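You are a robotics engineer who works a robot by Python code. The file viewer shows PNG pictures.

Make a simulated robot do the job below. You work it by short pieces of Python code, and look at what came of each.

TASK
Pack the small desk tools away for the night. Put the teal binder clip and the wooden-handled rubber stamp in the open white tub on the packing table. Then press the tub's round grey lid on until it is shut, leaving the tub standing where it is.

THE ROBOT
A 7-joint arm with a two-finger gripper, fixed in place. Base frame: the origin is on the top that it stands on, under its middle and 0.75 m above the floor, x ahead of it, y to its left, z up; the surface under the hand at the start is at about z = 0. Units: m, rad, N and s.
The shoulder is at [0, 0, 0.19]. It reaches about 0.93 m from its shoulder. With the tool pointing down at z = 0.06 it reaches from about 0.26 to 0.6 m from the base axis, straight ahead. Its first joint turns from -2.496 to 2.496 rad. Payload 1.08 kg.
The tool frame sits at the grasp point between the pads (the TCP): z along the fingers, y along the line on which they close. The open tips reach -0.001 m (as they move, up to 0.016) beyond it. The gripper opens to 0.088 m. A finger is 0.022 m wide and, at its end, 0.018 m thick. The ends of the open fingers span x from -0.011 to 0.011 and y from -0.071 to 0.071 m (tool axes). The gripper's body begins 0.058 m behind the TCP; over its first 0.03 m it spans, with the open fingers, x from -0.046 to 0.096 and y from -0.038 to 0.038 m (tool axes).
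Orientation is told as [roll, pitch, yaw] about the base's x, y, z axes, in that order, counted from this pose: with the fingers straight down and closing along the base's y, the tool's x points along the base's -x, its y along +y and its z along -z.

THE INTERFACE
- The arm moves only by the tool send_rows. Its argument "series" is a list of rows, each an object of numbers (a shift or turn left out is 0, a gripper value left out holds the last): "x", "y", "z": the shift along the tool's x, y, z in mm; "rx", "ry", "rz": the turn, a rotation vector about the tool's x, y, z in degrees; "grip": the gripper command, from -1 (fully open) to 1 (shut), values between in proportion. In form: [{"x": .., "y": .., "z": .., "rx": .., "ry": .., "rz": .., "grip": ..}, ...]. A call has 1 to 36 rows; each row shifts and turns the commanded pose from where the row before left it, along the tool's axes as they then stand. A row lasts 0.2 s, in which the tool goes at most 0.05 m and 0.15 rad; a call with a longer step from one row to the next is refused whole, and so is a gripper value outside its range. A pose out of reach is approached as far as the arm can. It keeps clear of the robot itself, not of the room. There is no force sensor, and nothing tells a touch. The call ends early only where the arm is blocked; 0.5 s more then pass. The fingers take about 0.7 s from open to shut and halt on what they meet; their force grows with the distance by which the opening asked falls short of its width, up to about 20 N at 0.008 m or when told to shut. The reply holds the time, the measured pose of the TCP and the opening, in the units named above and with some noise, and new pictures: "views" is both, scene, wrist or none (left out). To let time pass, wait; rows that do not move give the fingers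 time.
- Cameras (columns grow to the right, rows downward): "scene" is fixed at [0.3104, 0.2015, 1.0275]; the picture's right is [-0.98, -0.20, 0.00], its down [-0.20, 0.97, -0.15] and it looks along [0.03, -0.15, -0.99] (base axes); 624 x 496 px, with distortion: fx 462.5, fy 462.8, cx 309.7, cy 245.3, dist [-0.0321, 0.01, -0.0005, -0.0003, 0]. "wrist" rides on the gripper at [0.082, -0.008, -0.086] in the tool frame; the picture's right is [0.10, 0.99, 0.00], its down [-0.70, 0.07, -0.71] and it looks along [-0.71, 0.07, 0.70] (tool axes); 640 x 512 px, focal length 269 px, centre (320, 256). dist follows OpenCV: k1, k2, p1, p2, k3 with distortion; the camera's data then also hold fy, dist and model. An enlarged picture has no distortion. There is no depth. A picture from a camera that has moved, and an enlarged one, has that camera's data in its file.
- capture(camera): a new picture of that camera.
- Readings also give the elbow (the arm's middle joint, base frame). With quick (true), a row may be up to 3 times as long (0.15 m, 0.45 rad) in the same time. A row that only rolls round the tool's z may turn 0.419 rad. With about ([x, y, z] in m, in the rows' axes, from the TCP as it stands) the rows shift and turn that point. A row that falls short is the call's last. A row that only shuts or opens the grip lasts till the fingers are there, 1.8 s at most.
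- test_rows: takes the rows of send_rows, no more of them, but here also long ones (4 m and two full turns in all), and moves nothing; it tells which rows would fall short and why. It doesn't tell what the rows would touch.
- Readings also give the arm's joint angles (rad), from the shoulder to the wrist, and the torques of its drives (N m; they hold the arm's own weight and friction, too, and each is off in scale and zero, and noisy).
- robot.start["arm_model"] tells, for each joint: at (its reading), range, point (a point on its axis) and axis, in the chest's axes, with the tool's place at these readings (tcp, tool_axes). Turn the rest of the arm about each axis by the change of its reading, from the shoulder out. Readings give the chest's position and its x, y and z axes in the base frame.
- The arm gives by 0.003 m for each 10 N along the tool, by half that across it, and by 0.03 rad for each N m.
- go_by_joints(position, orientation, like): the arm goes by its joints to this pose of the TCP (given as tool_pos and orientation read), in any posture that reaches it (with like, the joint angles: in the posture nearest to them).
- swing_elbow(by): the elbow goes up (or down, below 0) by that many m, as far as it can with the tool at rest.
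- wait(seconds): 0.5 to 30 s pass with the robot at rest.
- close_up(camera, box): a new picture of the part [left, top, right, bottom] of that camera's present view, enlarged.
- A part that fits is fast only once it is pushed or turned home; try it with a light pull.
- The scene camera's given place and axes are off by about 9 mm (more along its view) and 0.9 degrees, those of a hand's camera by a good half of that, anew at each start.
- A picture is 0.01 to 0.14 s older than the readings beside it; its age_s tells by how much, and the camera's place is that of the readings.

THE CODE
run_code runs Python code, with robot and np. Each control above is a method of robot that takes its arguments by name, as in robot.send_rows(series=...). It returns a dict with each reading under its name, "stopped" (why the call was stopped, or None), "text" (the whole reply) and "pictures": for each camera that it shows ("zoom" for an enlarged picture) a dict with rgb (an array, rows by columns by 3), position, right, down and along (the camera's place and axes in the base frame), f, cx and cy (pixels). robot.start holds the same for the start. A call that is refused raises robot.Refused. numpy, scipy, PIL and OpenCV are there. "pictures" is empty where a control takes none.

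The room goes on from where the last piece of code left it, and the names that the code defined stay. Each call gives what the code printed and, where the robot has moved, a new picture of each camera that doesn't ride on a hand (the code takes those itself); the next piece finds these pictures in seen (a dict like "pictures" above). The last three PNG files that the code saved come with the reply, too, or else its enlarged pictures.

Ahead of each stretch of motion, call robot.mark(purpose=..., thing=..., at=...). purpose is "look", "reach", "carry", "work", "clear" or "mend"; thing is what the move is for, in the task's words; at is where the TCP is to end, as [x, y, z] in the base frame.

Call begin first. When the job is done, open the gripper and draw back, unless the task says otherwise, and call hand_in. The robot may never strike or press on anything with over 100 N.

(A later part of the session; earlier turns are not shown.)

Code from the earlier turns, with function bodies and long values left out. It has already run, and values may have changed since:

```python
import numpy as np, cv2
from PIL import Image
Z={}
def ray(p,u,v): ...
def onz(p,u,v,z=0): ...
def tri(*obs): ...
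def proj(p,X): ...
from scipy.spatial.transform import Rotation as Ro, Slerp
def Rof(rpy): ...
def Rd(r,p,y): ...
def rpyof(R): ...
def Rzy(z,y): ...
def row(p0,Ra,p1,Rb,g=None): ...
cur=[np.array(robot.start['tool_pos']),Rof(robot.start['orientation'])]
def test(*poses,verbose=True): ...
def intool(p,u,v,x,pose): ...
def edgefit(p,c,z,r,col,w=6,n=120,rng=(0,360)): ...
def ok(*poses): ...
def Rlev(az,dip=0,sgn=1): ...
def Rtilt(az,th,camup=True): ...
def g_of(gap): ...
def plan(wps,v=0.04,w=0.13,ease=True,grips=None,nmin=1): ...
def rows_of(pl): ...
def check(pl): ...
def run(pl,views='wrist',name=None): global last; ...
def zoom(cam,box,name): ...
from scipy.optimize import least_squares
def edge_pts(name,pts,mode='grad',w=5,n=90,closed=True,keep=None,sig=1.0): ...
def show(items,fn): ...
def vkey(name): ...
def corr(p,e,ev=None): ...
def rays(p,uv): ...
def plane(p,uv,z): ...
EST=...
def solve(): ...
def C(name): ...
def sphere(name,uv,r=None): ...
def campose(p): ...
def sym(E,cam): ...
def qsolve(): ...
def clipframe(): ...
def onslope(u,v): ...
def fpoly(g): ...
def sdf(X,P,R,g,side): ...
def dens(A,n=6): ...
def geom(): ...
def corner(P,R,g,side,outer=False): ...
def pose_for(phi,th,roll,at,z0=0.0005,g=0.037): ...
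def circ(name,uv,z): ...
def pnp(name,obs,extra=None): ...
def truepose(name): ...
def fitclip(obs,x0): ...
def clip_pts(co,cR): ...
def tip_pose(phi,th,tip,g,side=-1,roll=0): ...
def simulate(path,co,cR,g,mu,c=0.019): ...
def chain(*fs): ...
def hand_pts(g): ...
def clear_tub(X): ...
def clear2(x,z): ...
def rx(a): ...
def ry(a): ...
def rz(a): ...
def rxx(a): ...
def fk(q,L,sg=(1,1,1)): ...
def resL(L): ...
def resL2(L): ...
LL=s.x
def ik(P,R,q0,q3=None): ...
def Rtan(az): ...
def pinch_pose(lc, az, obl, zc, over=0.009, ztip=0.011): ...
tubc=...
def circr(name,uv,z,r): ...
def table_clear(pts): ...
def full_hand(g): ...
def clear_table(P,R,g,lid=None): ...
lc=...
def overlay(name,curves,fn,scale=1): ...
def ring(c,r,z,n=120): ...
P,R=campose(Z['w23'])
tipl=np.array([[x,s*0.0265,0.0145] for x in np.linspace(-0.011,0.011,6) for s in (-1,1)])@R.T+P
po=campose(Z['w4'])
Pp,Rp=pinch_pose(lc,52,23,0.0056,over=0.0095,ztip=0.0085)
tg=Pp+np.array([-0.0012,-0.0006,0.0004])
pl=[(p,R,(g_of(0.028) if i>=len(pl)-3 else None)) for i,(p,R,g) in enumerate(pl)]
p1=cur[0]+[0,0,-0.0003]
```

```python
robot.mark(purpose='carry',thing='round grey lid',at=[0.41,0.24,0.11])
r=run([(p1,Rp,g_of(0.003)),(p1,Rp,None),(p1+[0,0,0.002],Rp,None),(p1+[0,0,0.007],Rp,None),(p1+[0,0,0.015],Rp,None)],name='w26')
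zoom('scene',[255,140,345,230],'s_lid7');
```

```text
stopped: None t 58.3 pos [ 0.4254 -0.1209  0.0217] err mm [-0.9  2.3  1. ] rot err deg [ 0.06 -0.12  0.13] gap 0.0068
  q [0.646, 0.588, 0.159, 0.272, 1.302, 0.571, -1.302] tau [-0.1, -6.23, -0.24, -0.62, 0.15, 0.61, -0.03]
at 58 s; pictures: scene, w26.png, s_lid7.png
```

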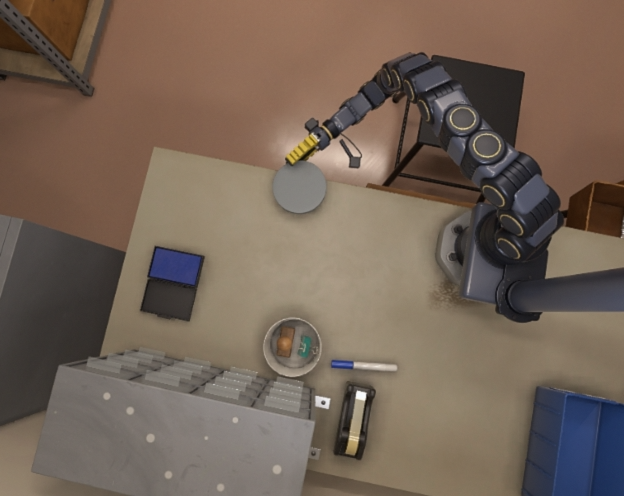

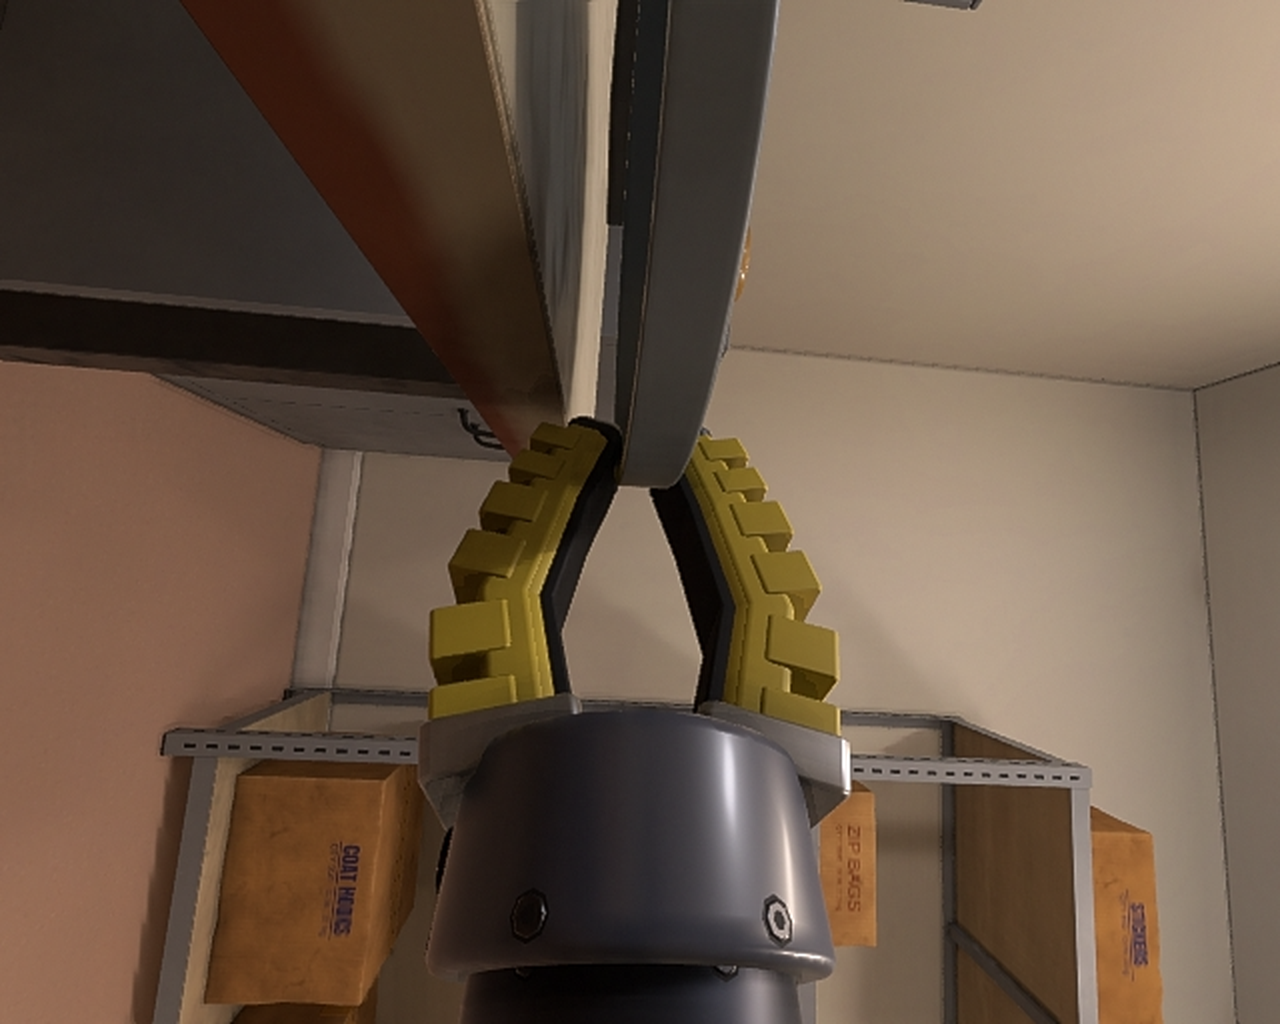

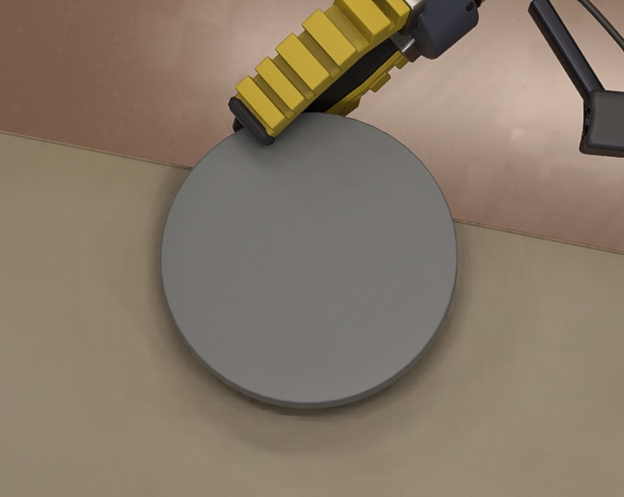

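```python
P,R=campose(Z['w26'])
l7=circr('s_lid7',edge_pts('s_lid7',[(161,258),(457,258),(309,112),(309,403),(204,155),(414,155),(414,361),(204,361)],w=4,keep=lambda u,v:v<300 and not(220<u<365 and v<150)),0.026,0.0588);print(l7,P)
LT=R.T@(np.r_[l7[0],P[2]]-P);print(LT)
AZ=85;Rq=Rlev(AZ)
uo=Rq@(np.array([0.011,0,0.015])-LT);uo[2]=0;uo/=np.linalg.norm(uo);print(uo)
def tcp_for(d,z): 
    return np.r_[tubc,z]+uo*d-Rq@(LT*[1,0,1])
Pa=tcp_for(0.016,0.128)
pl=plan([(cur[0]+[0.002,0.004,0.05],Rlev(53)),([0.43,0.04,0.135],Rlev(68)),(Pa,Rq)],v=0.03,w=0.1)
check(pl);print([float(clear_table(p,R,0.02)[0]) for p,R,g in pl]);print(Pa,ok(*[(p,R) for p,R,g in pl],(tcp_for(0.0095,0.105),Rq),(tcp_for(-0.005,0.095),Rq)))
```

```text
(array([ 0.401 , -0.0637]), np.float64(0.000291203800437753)) [ 0.4246 -0.1212  0.0196]
[ 0.0539 -0.0002  0.0309]
[ 0.9041 -0.4274  0.    ]
17 rows: every row is in reach
[14.5, 27.8, 50.6, 63.5, 73.8, 83.0, 86.7, 90.9, 93.2, 93.2, 93.0, 92.6, 91.8, 90.4, 88.5, 86.9, 86.2]
[0.4074 0.2299 0.128 ] every row is in reach
at 58 s; pictures: scene
```

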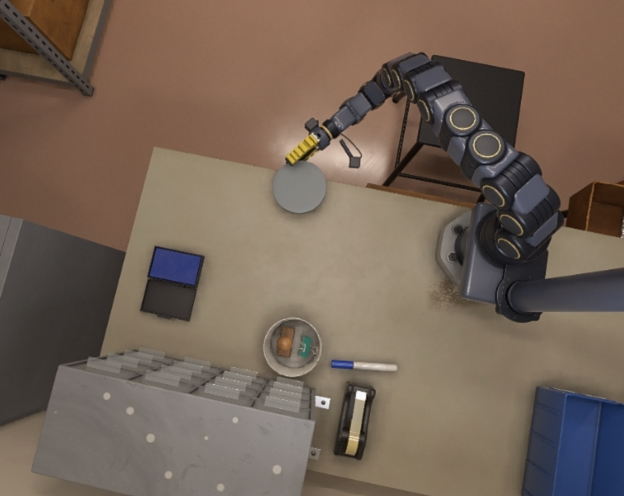

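```python
robot.mark(purpose='carry',thing='round grey lid',at=[float(x) for x in tcp_for(0.0095,0.106)])
r=run(pl,name='w27')
print(campose(Z['w27'])[0]-Pa, np.round(fk(np.array(r['joint angles']),LL)[0][5:],3))
zoom('scene',[228,290,338,378],'s_lid8');
```

```text
stopped: None t 62.1 pos [0.4067 0.2313 0.1285] err mm [-0.7  1.4  0.5] rot err deg [-0.13 -0.28  0.24] gap 0.0068
  q [0.063, 0.442, -0.014, 0.422, 1.621, 0.524, -1.447] tau [0.08, -6.57, -0.06, -0.4, 0.11, 0.6, 0.02]
[-0.0022  0.0012 -0.0009] [[ 0.229 -0.012  0.401]
 [ 0.284 -0.014  0.391]
 [ 0.331 -0.016  0.36 ]
 [ 0.36  -0.017  0.312]
 [ 0.374 -0.019  0.2  ]
 [ 0.383  0.008  0.154]
 [ 0.39   0.054  0.127]
 [ 0.405  0.23   0.128]]
at 62 s; pictures: scene, w27.png, s_lid8.png
```

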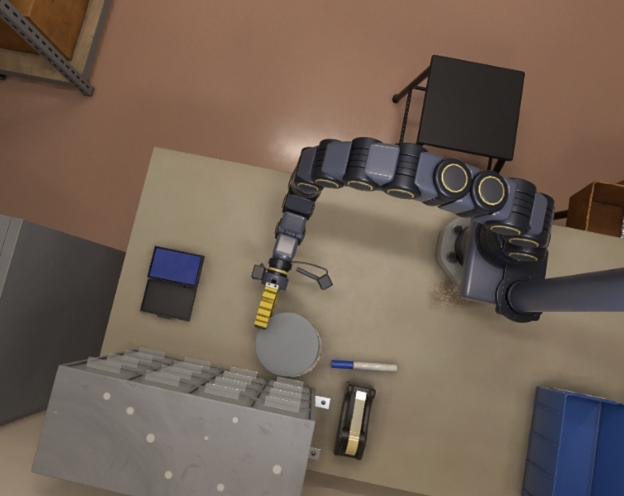

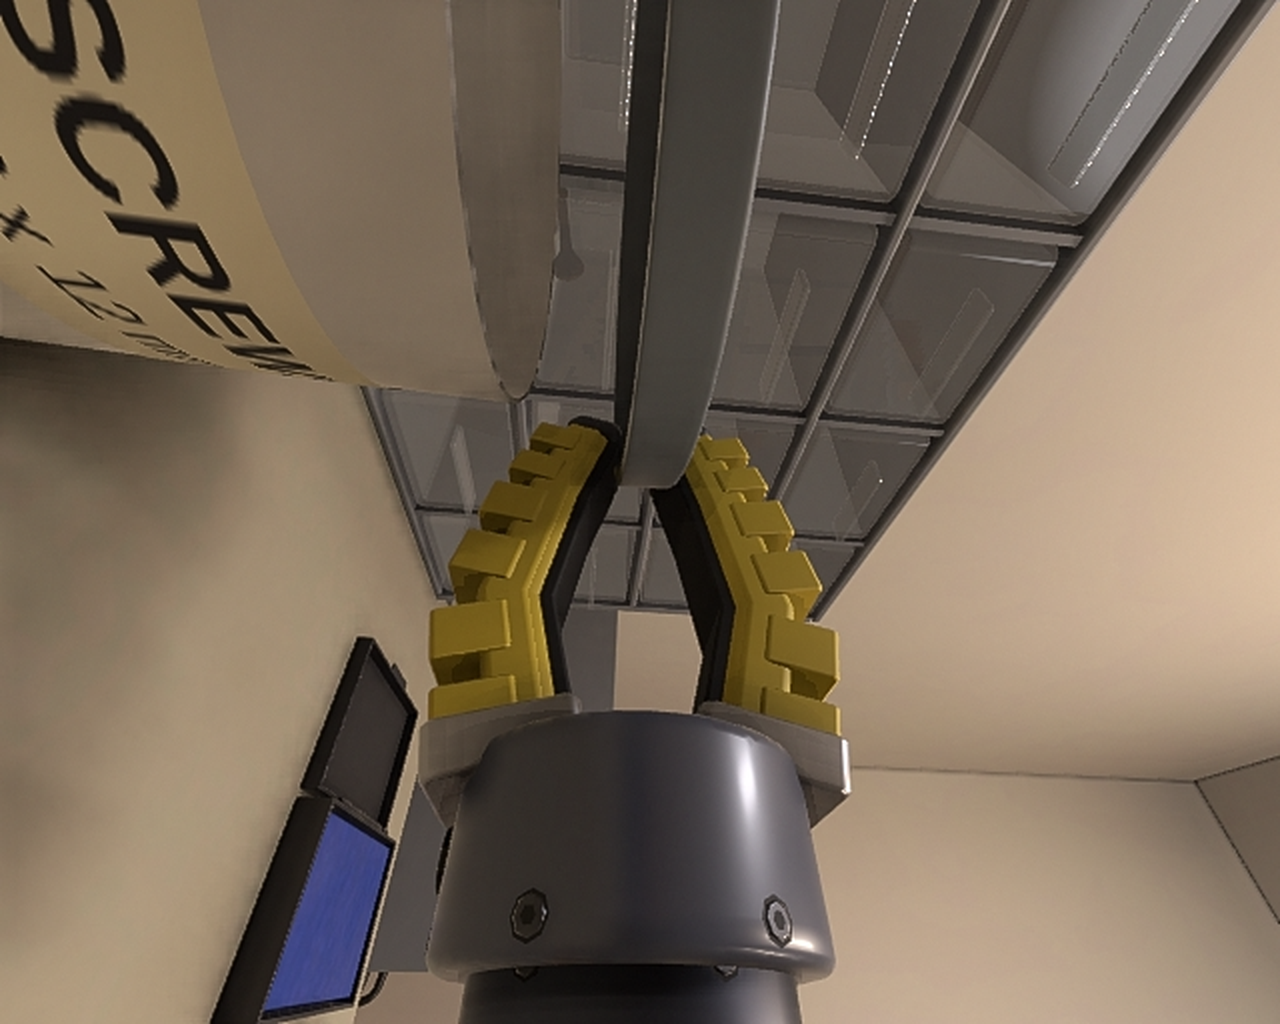

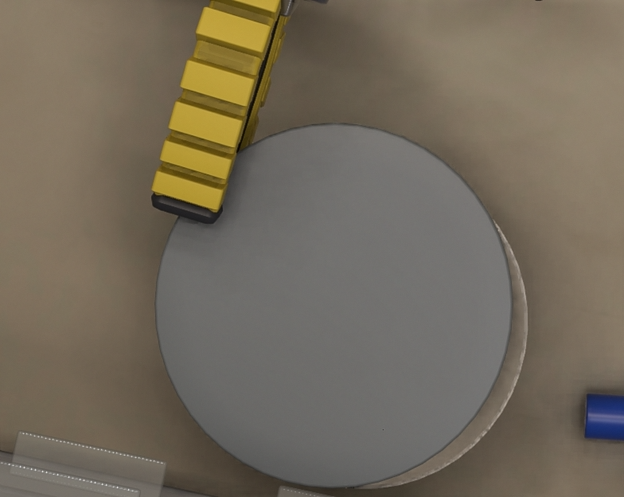

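```python
zoom('wrist',[180,0,420,250],'w27_z')
def ring3(c,n,r,N=720):
    n=n/np.linalg.norm(n);a=np.cross(n,[0,1,0]);a/=np.linalg.norm(a);b=np.cross(n,a);t=np.linspace(0,2*np.pi,N)
    return c+r*(np.outer(np.cos(t),a)+np.outer(np.sin(t),b))
def d2curve(uv,Q):
    A=Q[:-1];B=Q[1:];uv=np.atleast_2d(np.array(uv,float));AB=B-A
    t=np.clip(((uv[:,None]-A)*AB).sum(2)/(AB*AB).sum(1),0,1);V=uv[:,None]-(A+t[...,None]*AB);D=np.linalg.norm(V,axis=2);j=D.argmin(1);i=np.arange(len(uv))
    return D[i,j]*np.sign(AB[j,0]*V[i,j,1]-AB[j,1]*V[i,j,0])
RL=0.0588;HL=0.0108;ZR=0.1013
def fitlid(sname,spts,wname,top,bot,rim,x0,rimr=0.0556):
    def res(x):
        c=x[:3];n=np.array([x[3],x[4],1.]);n/=np.linalg.norm(n);out=[]
        if sname: out.append(d2curve(spts,proj(C(sname),ring3(c,n,RL)))/Z[sname]['f']/0.0004/np.sqrt(len(spts)/8))
        cw=corr(corr(Z[wname],EST['W']),x[5:11]);sg=max(0.002*cw['f'],1)
        if len(top): out.append(d2curve(top,proj(cw,ring3(c,n,RL-0.0004)))/sg)
        if len(bot): out.append(d2curve(bot,proj(cw,ring3(c-n*HL,n,RL-0.0003)))/sg)
        if len(rim): out.append(d2curve(rim,proj(cw,ring3(np.r_[tubc,ZR],np.array([0,0,1.]),rimr)))/sg)
        out.append(x[5:11]/[.001,.001,.001,.002,.002,.002])
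        return np.concatenate(out)
    s=least_squares(res,np.r_[x0,np.zeros(6)],x_scale=0.001,loss='soft_l1')
    EST[tuple(np.round(Z[wname]['position'],3))]=s.x[5:11]
    print('lid top centre',s.x[:3],'offset mm',np.round((s.x[:2]-tubc)*1000,1),'normal deg',np.round(np.degrees(s.x[3:5]),1),'cam',np.round(s.x[5:]*1000,1),'maxres',round(np.abs(s.fun).max(),1))
    return s.x[:5]
sp=edge_pts('s_lid8',[(156,303),(511,306),(335,124),(333,487),(460,178),(459,434),(207,432),(255,143)],w=4,keep=lambda u,v:not(u<250 and v<230))
h=lambda L:np.array(L,float)/2
x27=fitlid('s_lid8',sp,'w27',h([(780,10),(770,100),(755,200),(733,305),(708,410)]),h([(669,10),(661,120),(648,260),(636,375),(637,10),(627,150),(617,300)]),h([(448,10),(452,120),(466,240),(490,350),(519,399),(548,320),(558,170),(557,20)]),[0.355,0.266,0.133,0,0])
P27,R27=truepose('w27');print(P27,P27-cur[0],'lid in tool',R27.T@(x27[:3]-P27))
n=np.array([x27[3],x27[4],1])
overlay('w27_z',[(ring3(x27[:3],n,RL,240),(255,0,0)),(ring3(x27[:3]-n*HL,n,RL,240),(0,255,0)),(ring(tubc,0.0556,ZR,240),(0,0,255))],'ov1.png',2)
```

```text
lid top centre [0.3524 0.2666 0.1329] offset mm [10.4 -5.6] normal deg [-0.2  1.8] cam [ 1.1  0.1  2.  -0.3  0.7  0.7] maxres 2.0
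[0.4067 0.2323 0.1285] [-0.0007  0.0024  0.0005] lid in tool [0.0571 0.0047 0.0294]
at 62 s; pictures: w27_z.png, ov1.png
```

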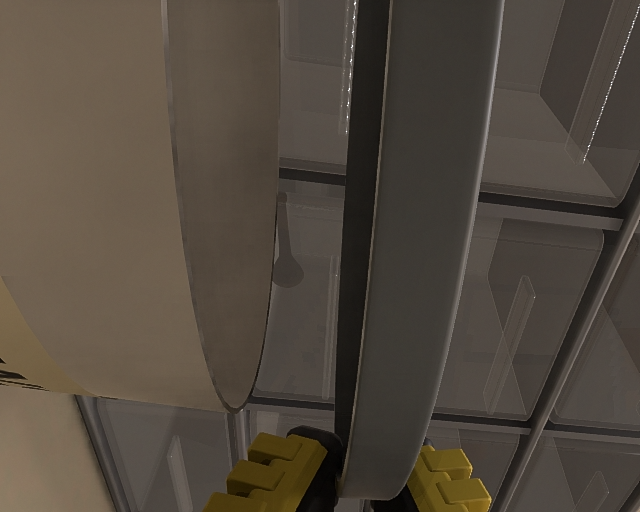

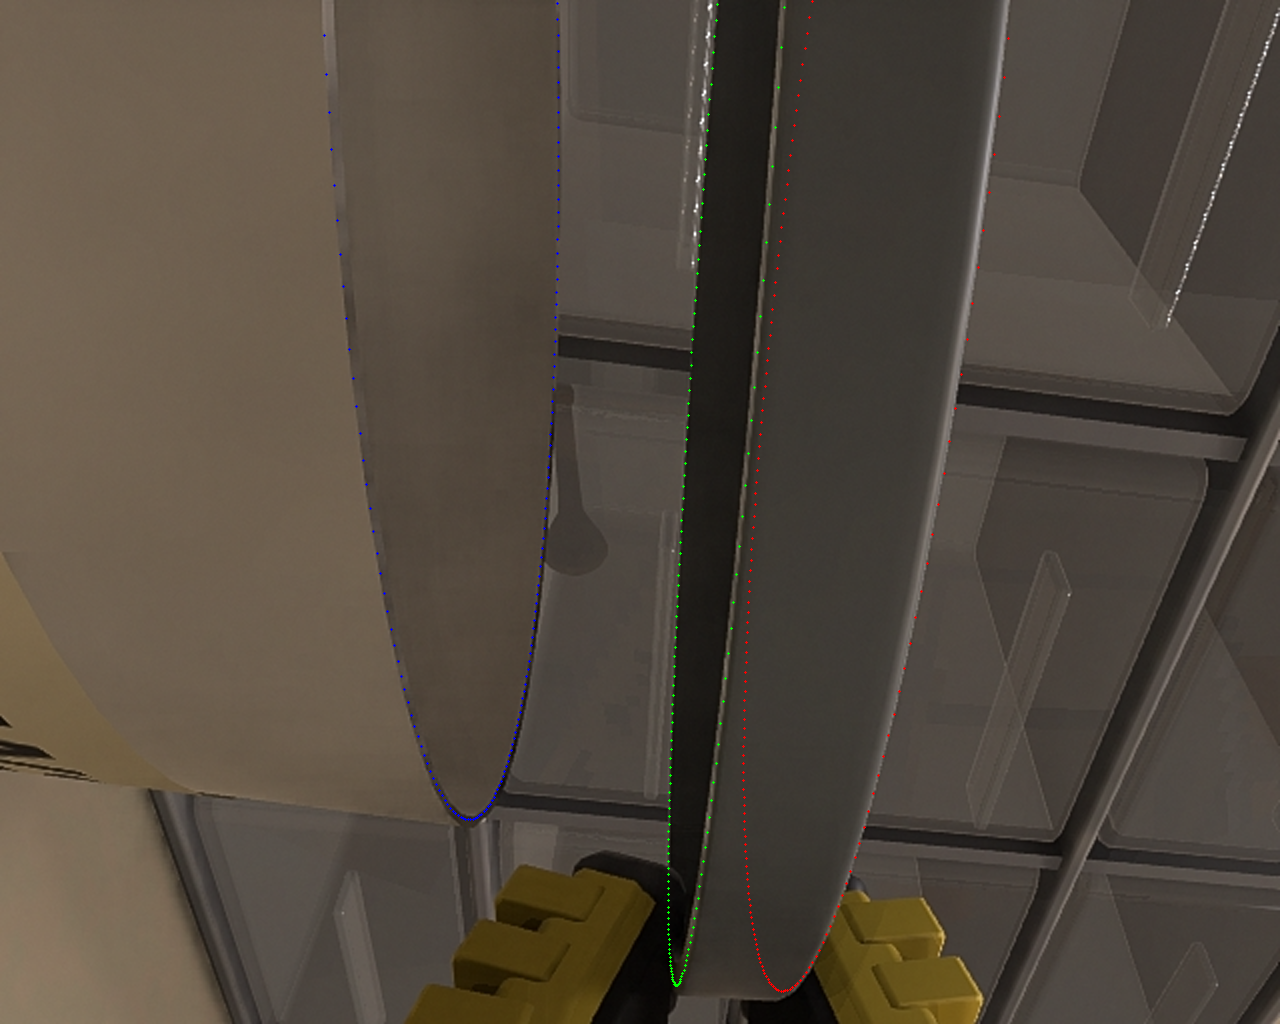

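```python
dR=Ro.from_rotvec([np.radians(1.8),np.radians(0.2),0]).as_matrix()
Rq2=dR@Rq
lidrel=x27[:3]-P27
want=np.r_[tubc+uo[:2]*0.0105,ZR+HL+0.0006]
Ptrue=want-dR@lidrel
tg=Ptrue-np.array([-0.0007,0.0018,0.0005]);print(tg-cur[0])
pl=[(cur[0]+(tg-cur[0])*f,Slerp([0,1],Ro.from_matrix([Rq,Rq2]))(min(1,f*1.5)).as_matrix(),None) for f in (0.2,0.5,0.78,0.94,1.0)]
r=run(pl,name='w28')
zoom('scene',[228,290,338,378],'s_lid9');
```

```text
[-0.001   0.0019 -0.0215]
stopped: None t 63.4 pos [0.4076 0.2313 0.1054] err mm [ 1.1 -0.5 -1.1] rot err deg [ 0.07 -0.02  0.18] gap 0.0068
  q [0.059, 0.476, -0.009, 0.398, 1.618, 0.534, -1.447] tau [-0.15, -6.41, -0.27, -0.38, 0.14, 0.59, 0.04]
at 63 s; pictures: scene, w28.png, s_lid9.png
```

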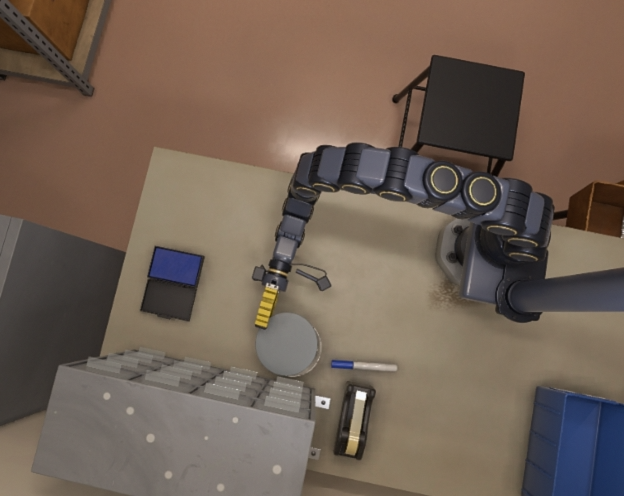

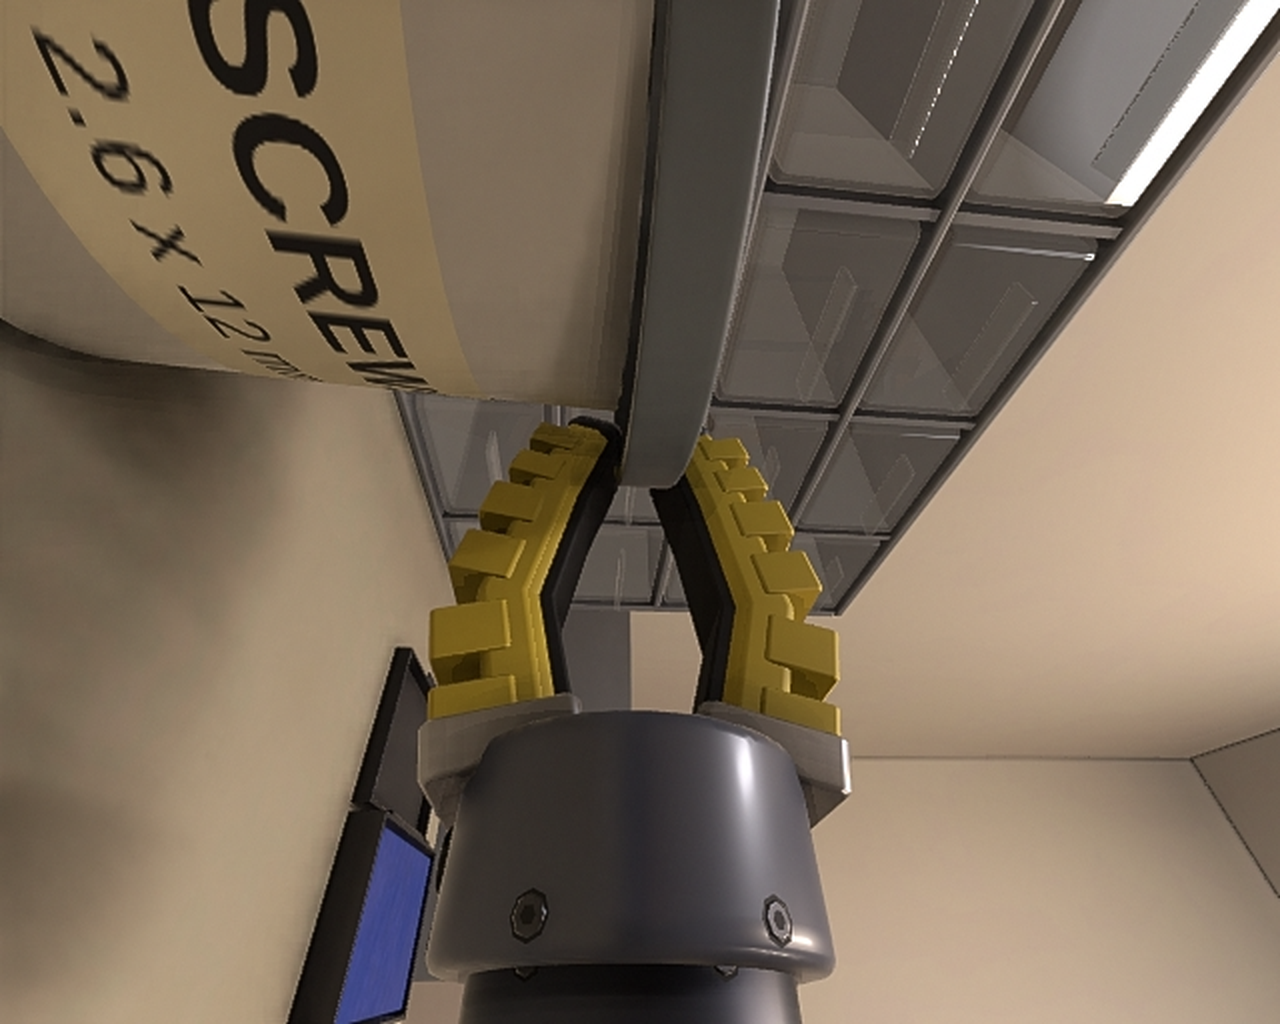

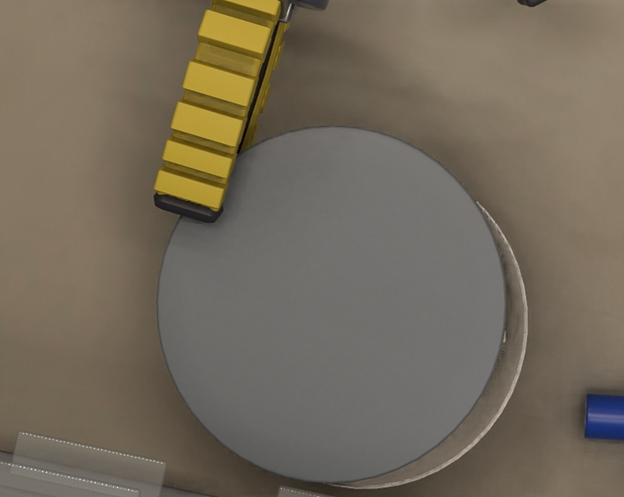

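```python
p1=cur[0].copy()
r=run([(p1,Rq2,g_of(g)) for g in (0.008,0.012,0.017,0.023,0.030,0.037)]+[(p1,Rq2,None)],name='w29')
zoom('scene',[228,290,338,378],'s_lid10');
```

```text
stopped: None t 65.4 pos [0.4076 0.2313 0.1052] err mm [ 1.1 -0.5 -1.3] rot err deg [ 0.07 -0.02  0.18] gap 0.0387
  q [0.058, 0.476, -0.009, 0.4, 1.62, 0.532, -1.447] tau [0.1, -6.07, -0.41, -0.45, 0.08, 0.45, 0.04]
at 65 s; pictures: scene, w29.png, s_lid10.png
```

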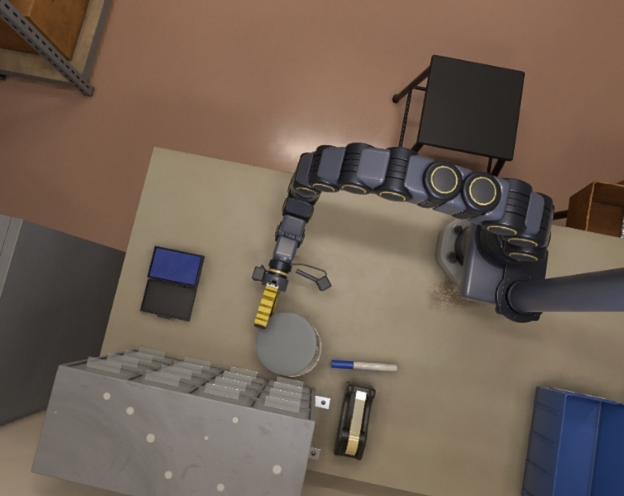

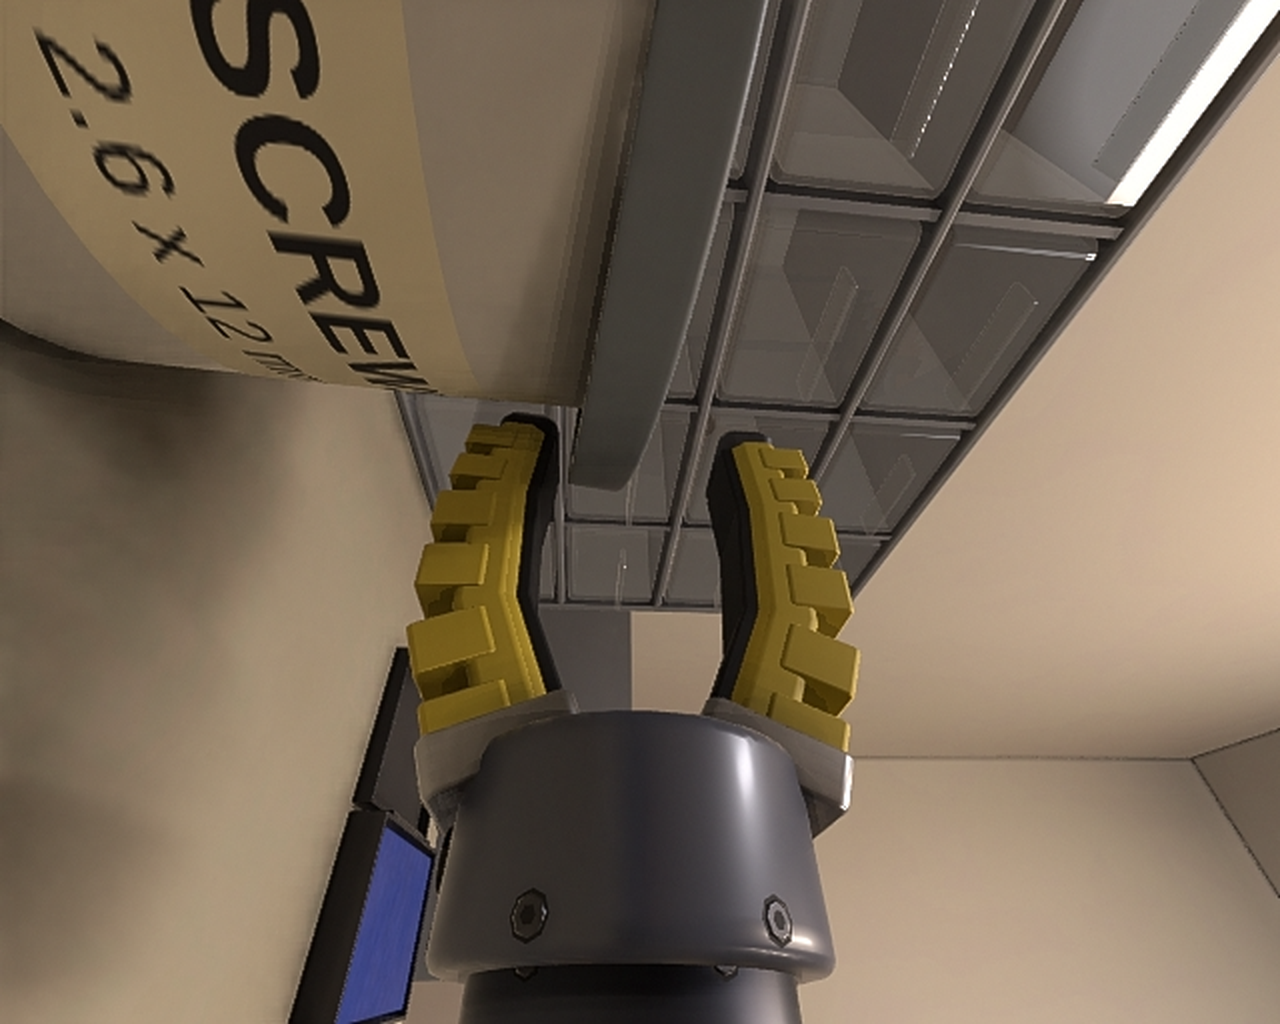

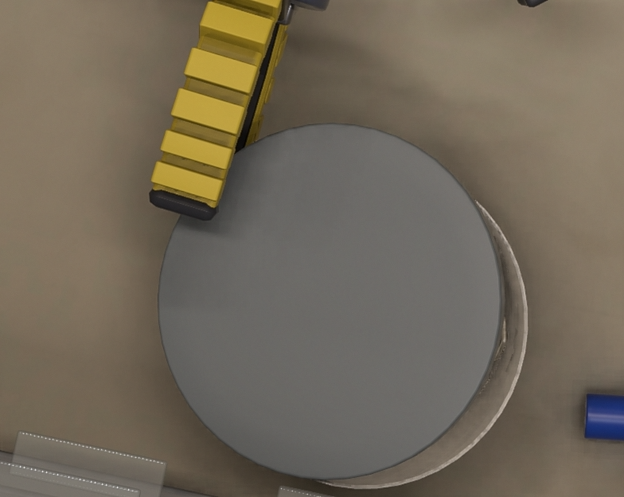

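```python
zoom('wrist',[250,0,410,260],'w29_z')
sp=edge_pts('s_lid10',[(159,300),(501,300),(332,124),(328,477),(453,176),(450,424),(208,424),(255,142)],w=4,keep=lambda u,v:not(u<250 and v<230))
x29=fitlid('s_lid10',sp,'w29',h([(767,10),(745,110),(718,210),(690,320),(660,410)]),h([(657,10),(637,120),(615,230),(592,340),(576,440)]),[],[0.354,0.266,0.11,0.13,-0.06])
n=np.array([x29[3],x29[4],1]);n/=np.linalg.norm(n)
overlay('w29_z',[(ring3(x29[:3],n,RL,240),(255,0,0)),(ring3(x29[:3]-n*HL,n,RL,240),(0,255,0)),(ring(tubc,0.0556,ZR,240),(0,0,255)),(ring(tubc,0.0556,0.09,240),(0,255,255))],'ov1.png',2)
overlay('s_lid10',[(ring3(x29[:3],n,RL,240),(255,0,0)),(ring(tubc,0.0553,ZR,240),(0,0,255))],'ov2.png',2)
print(truepose('w29')[0],cur[0])
```

```text
lid top centre [0.3555 0.2668 0.1104] offset mm [13.6 -5.3] normal deg [ 7.5 -3.7] cam [ 0.2 -0.2  0.1  0.1  0.1  0. ] maxres 1.5
[0.4072 0.2331 0.107 ] [0.4065 0.2318 0.1065]
at 65 s; pictures: w29_z.png, ov1.png, ov2.png
```

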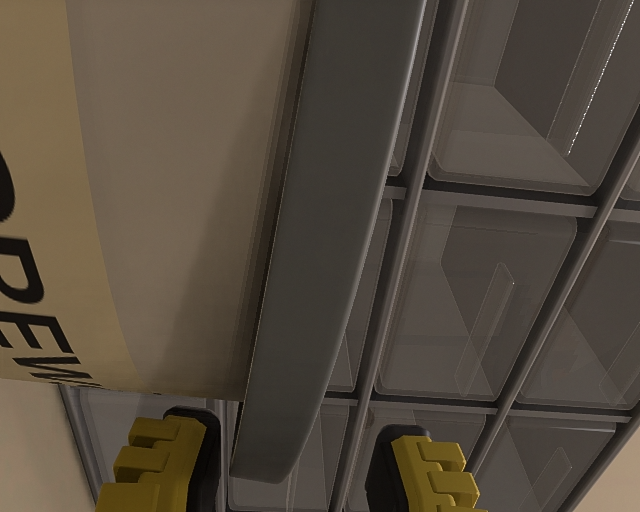

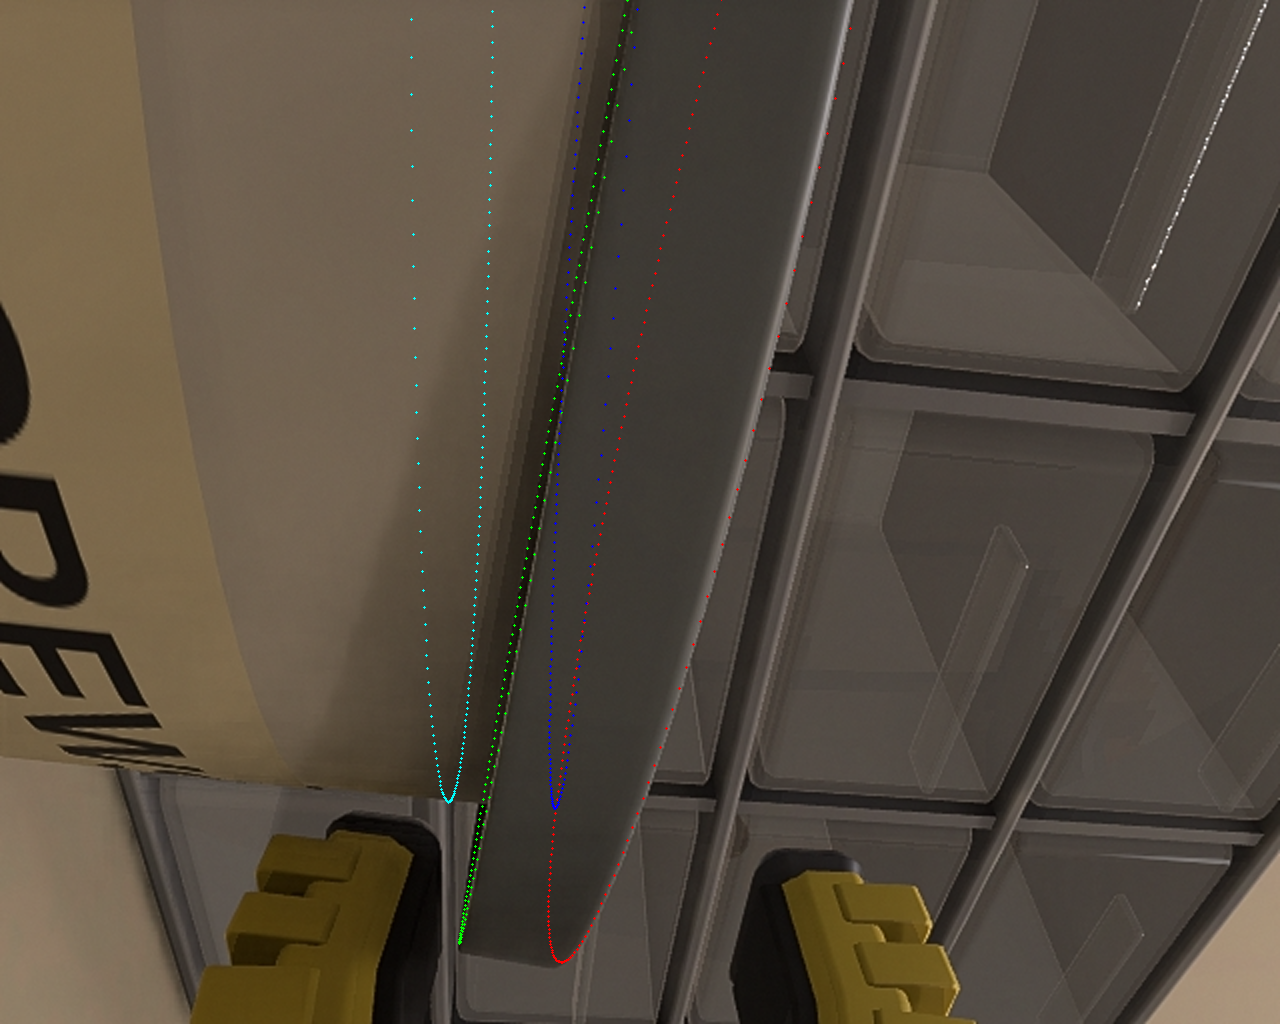

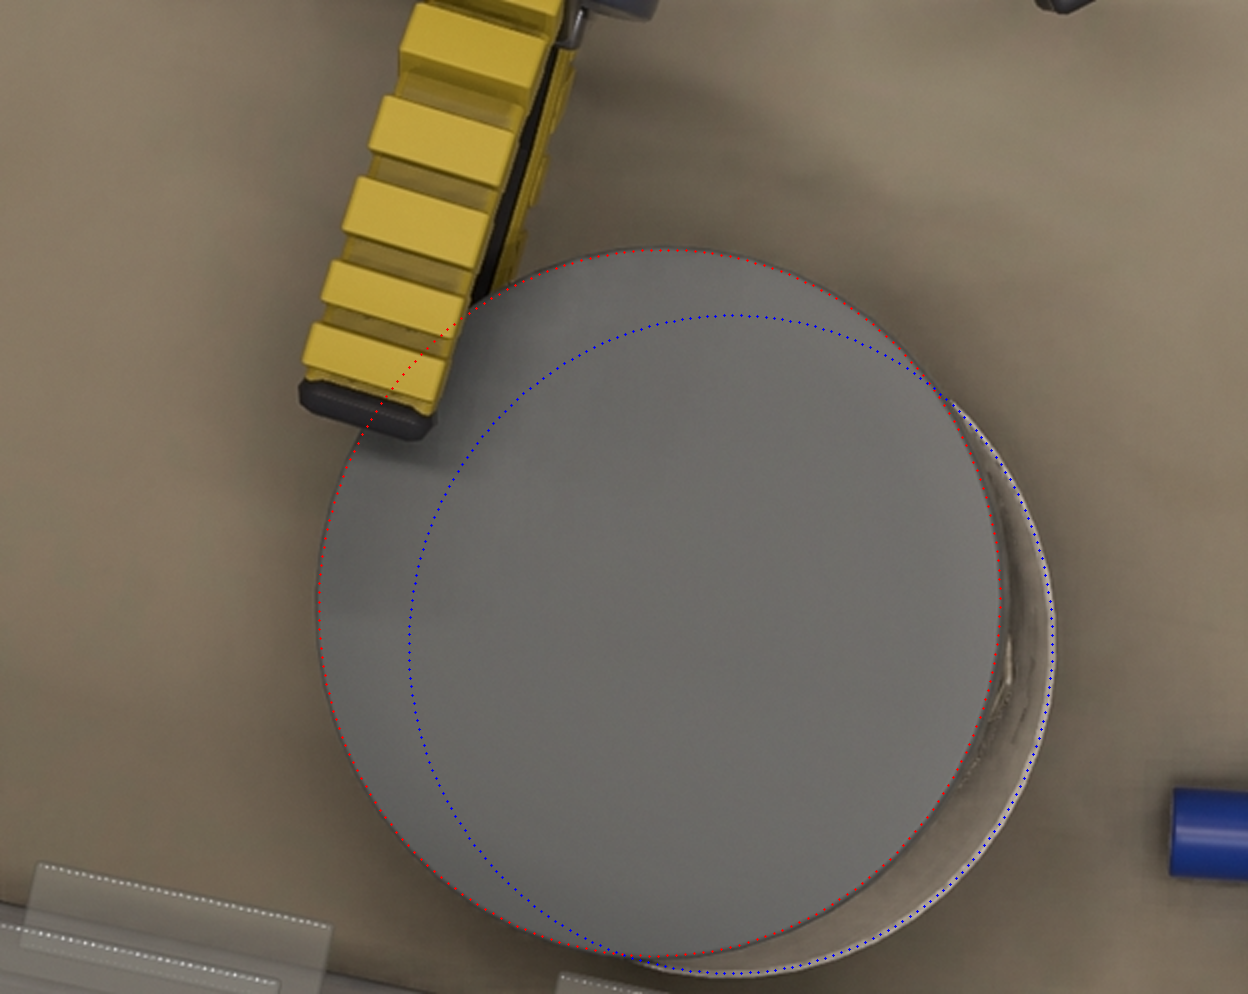

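```python
u=np.r_[x29[:2]-tubc,0];d0=np.linalg.norm(u);u/=d0
bias=np.array([0.0004,0.001,0.0])
def push_pose(d,R=Rq): return np.r_[tubc,0.122]+u*(d+0.0588+0.003)-R@np.array([0.008,0,0.0115])-bias
A=push_pose(d0+0.005);Bq=push_pose(0.0)
print(cur[0],A,Bq)
o1=np.r_[A[:2],cur[0][2]]
pl=[(cur[0]+(o1-cur[0])*0.35,Rq2,None),(cur[0]+(o1-cur[0])*0.85,Rq,None),(o1+[0,0,0.004],Rq,None),(A+[0,0,-0.003],Rq,None),(A-u*0.002,Rq,None)]
for d in [d0-0.001,d0-0.0045,d0-0.008,0.004,0.0018,0.0]: pl.append((push_pose(d),Rq,None))
check(pl)
robot.mark(purpose='work',thing='round grey lid',at=[float(x) for x in Bq])
r=run(pl,name='w30')
zoom('scene',[228,290,338,378],'s_lid11');
```

```text
[0.4065 0.2318 0.1065] [0.4242 0.2292 0.122 ] [0.406  0.2364 0.122 ]
11 rows: every row is in reach
stopped: None t 68.0 pos [0.4055 0.2361 0.1228] err mm [-0.5 -0.3  0.8] rot err deg [ 0.01 -0.06  0.24] gap 0.0387
  q [0.037, 0.449, -0.003, 0.419, 1.623, 0.522, -1.447] tau [-0.41, -6.11, -0.58, -0.77, 0.11, 0.52, -0.03]
at 68 s; pictures: scene, w30.png, s_lid11.png
```

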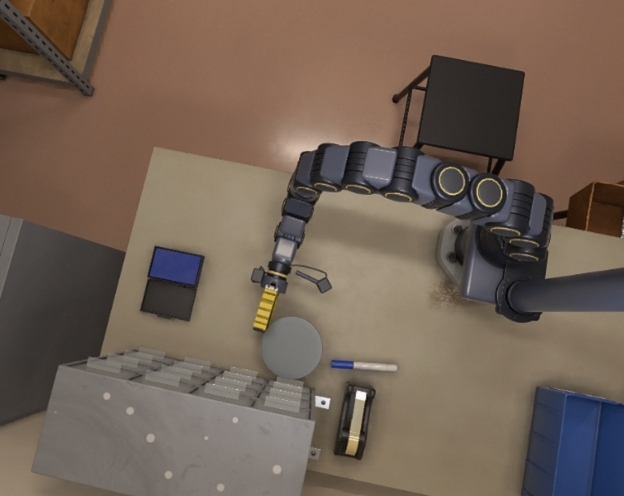

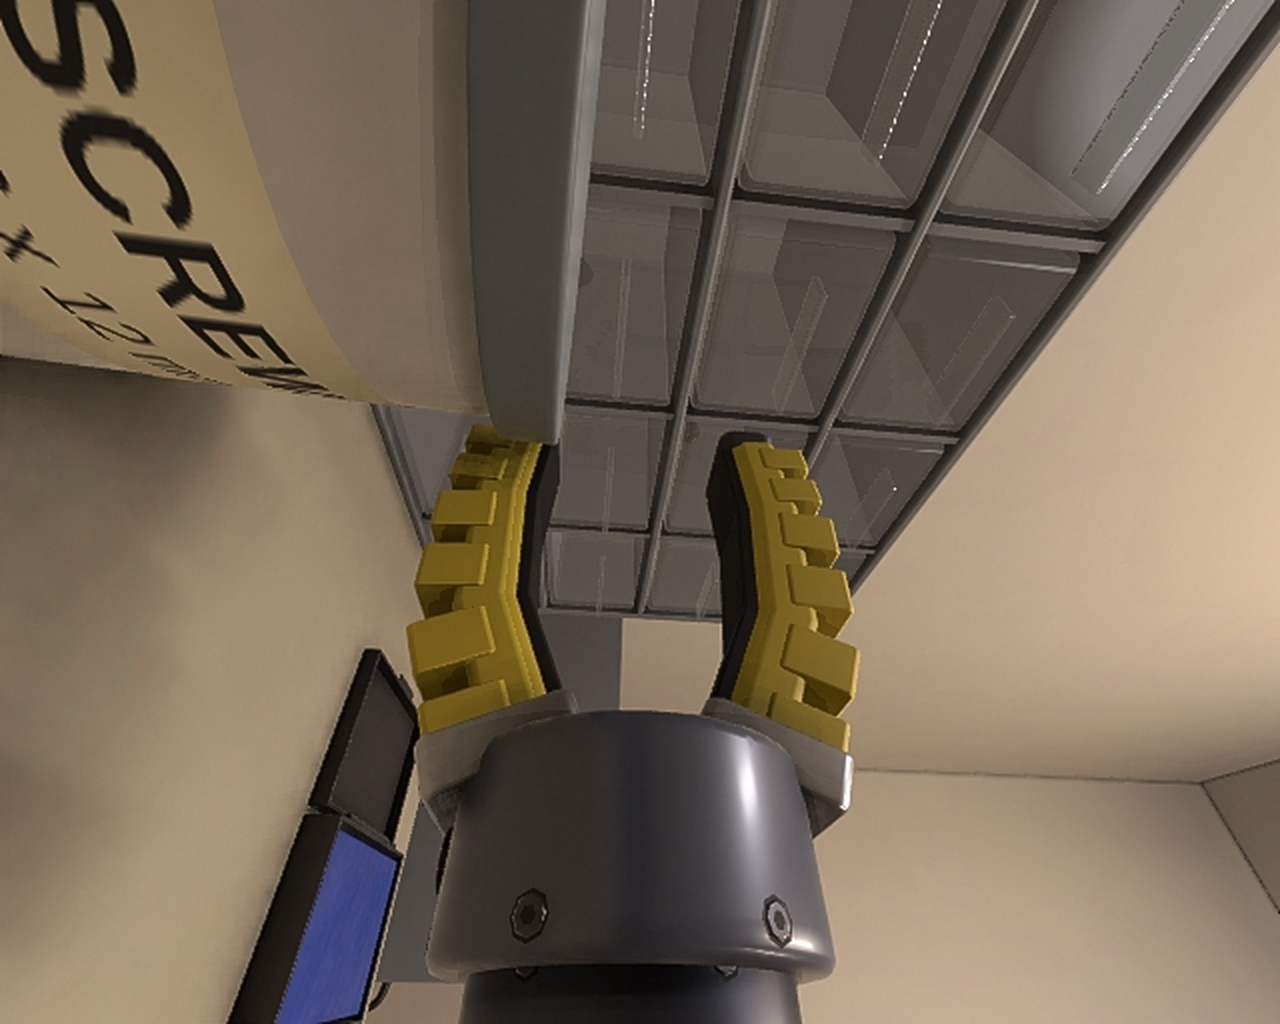

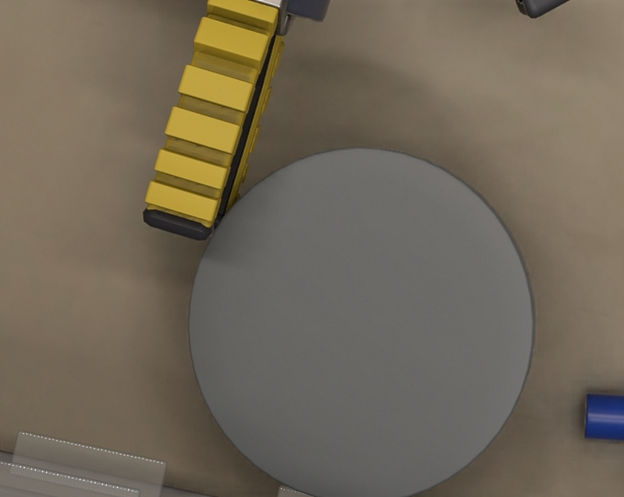

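```python
zoom('wrist',[170,0,340,240],'w30_z')
zoom('scene',[243,305,343,390],'s_lid12')
sp=edge_pts('s_lid11',[(189,322),(533,323),(361,148),(240,199),(483,199),(483,446),(240,446)],w=4,keep=lambda u,v:not(u<250 and v<240) and v<490)
x30=fitlid('s_lid11',sp,'w30',h([(585,10),(578,120),(568,240),(560,340),(603,10),(592,160)]),h([(470,10),(469,120),(473,240),(482,350),(490,415)]),[],[0.343,0.272,0.108,0.05,-0.03])
n=np.array([x30[3],x30[4],1]);n/=np.linalg.norm(n)
overlay('w30_z',[(ring3(x30[:3],n,RL,240),(255,0,0)),(ring3(x30[:3]-n*HL,n,RL,240),(0,255,0)),(ring(tubc,0.0556,ZR,240),(0,0,255)),(ring(tubc,0.0556,0.085,240),(0,255,255))],'ov1.png',2)
```

```text
lid top centre [0.3434 0.273  0.1076] offset mm [1.5 0.8] normal deg [4.3 1.1] cam [ 0.5 -0.3 -0.9  0.3  0.3  0.2] maxres 1.9
at 68 s; pictures: w30_z.png, s_lid12.png, ov1.png
```

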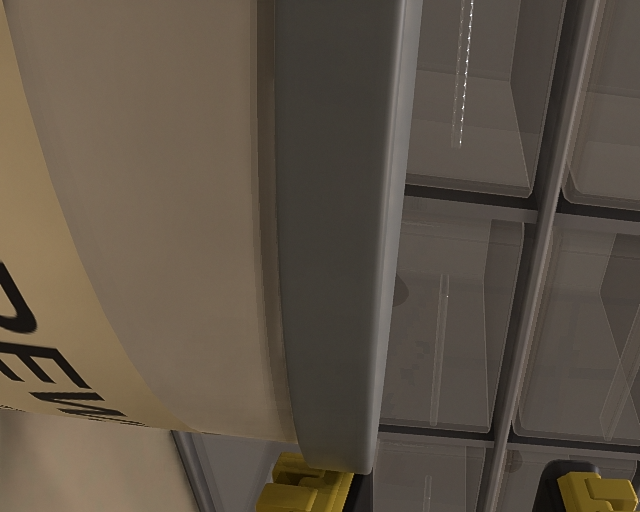

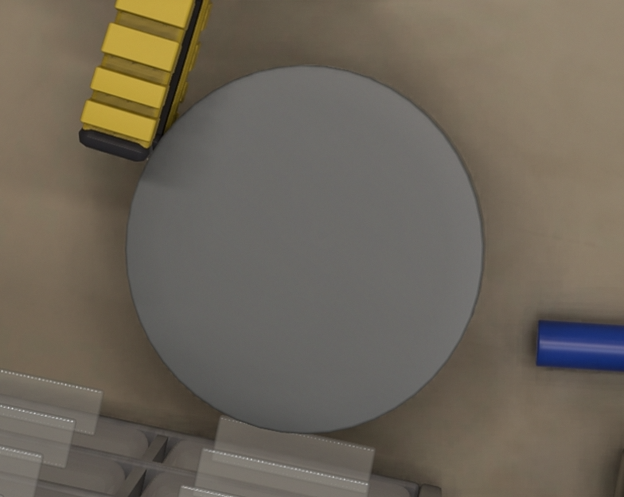

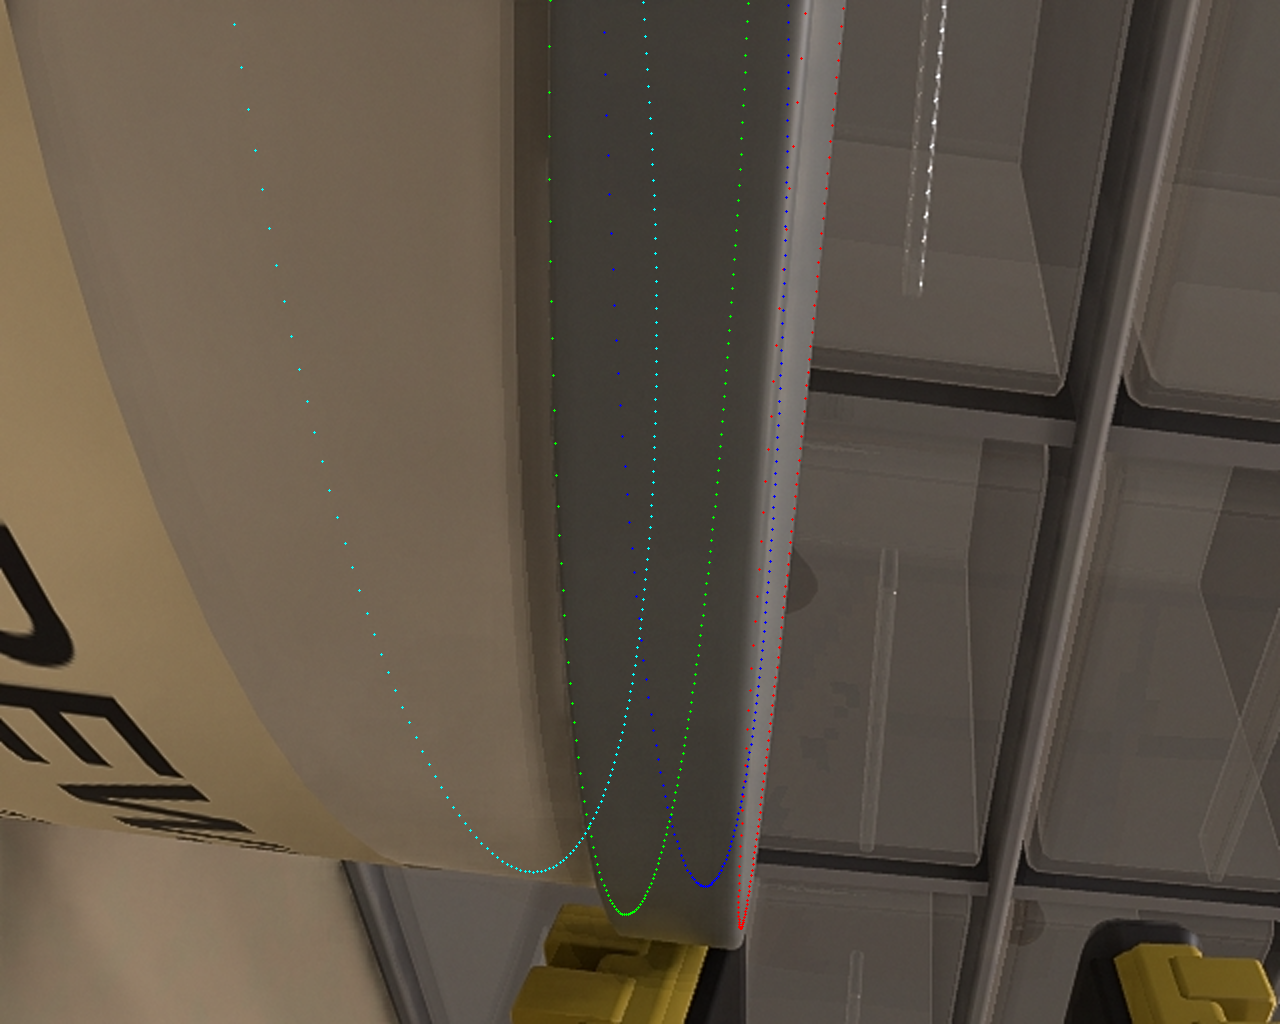

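```python
p1=cur[0]+np.array([-0.0026,0.0002,0])
r=run([((cur[0]+p1)/2,Rq,None),(p1,Rq,None),(p1,Rq,None)],name='w31')
zoom('scene',[243,305,343,390],'s_lid13');
zoom('wrist',[170,0,340,240],'w31_z');
```

```text
stopped: None t 68.6 pos [0.4035 0.2374 0.1218] err mm [ 0.1  0.8 -0.2] rot err deg [-0.11 -0.05  0.24] gap 0.0387
  q [0.035, 0.449, -0.002, 0.421, 1.623, 0.522, -1.456] tau [-0.07, -6.03, -0.59, -0.1, 0.07, 0.56, 0.05]
at 69 s; pictures: scene, w31.png, s_lid13.png, w31_z.png
```

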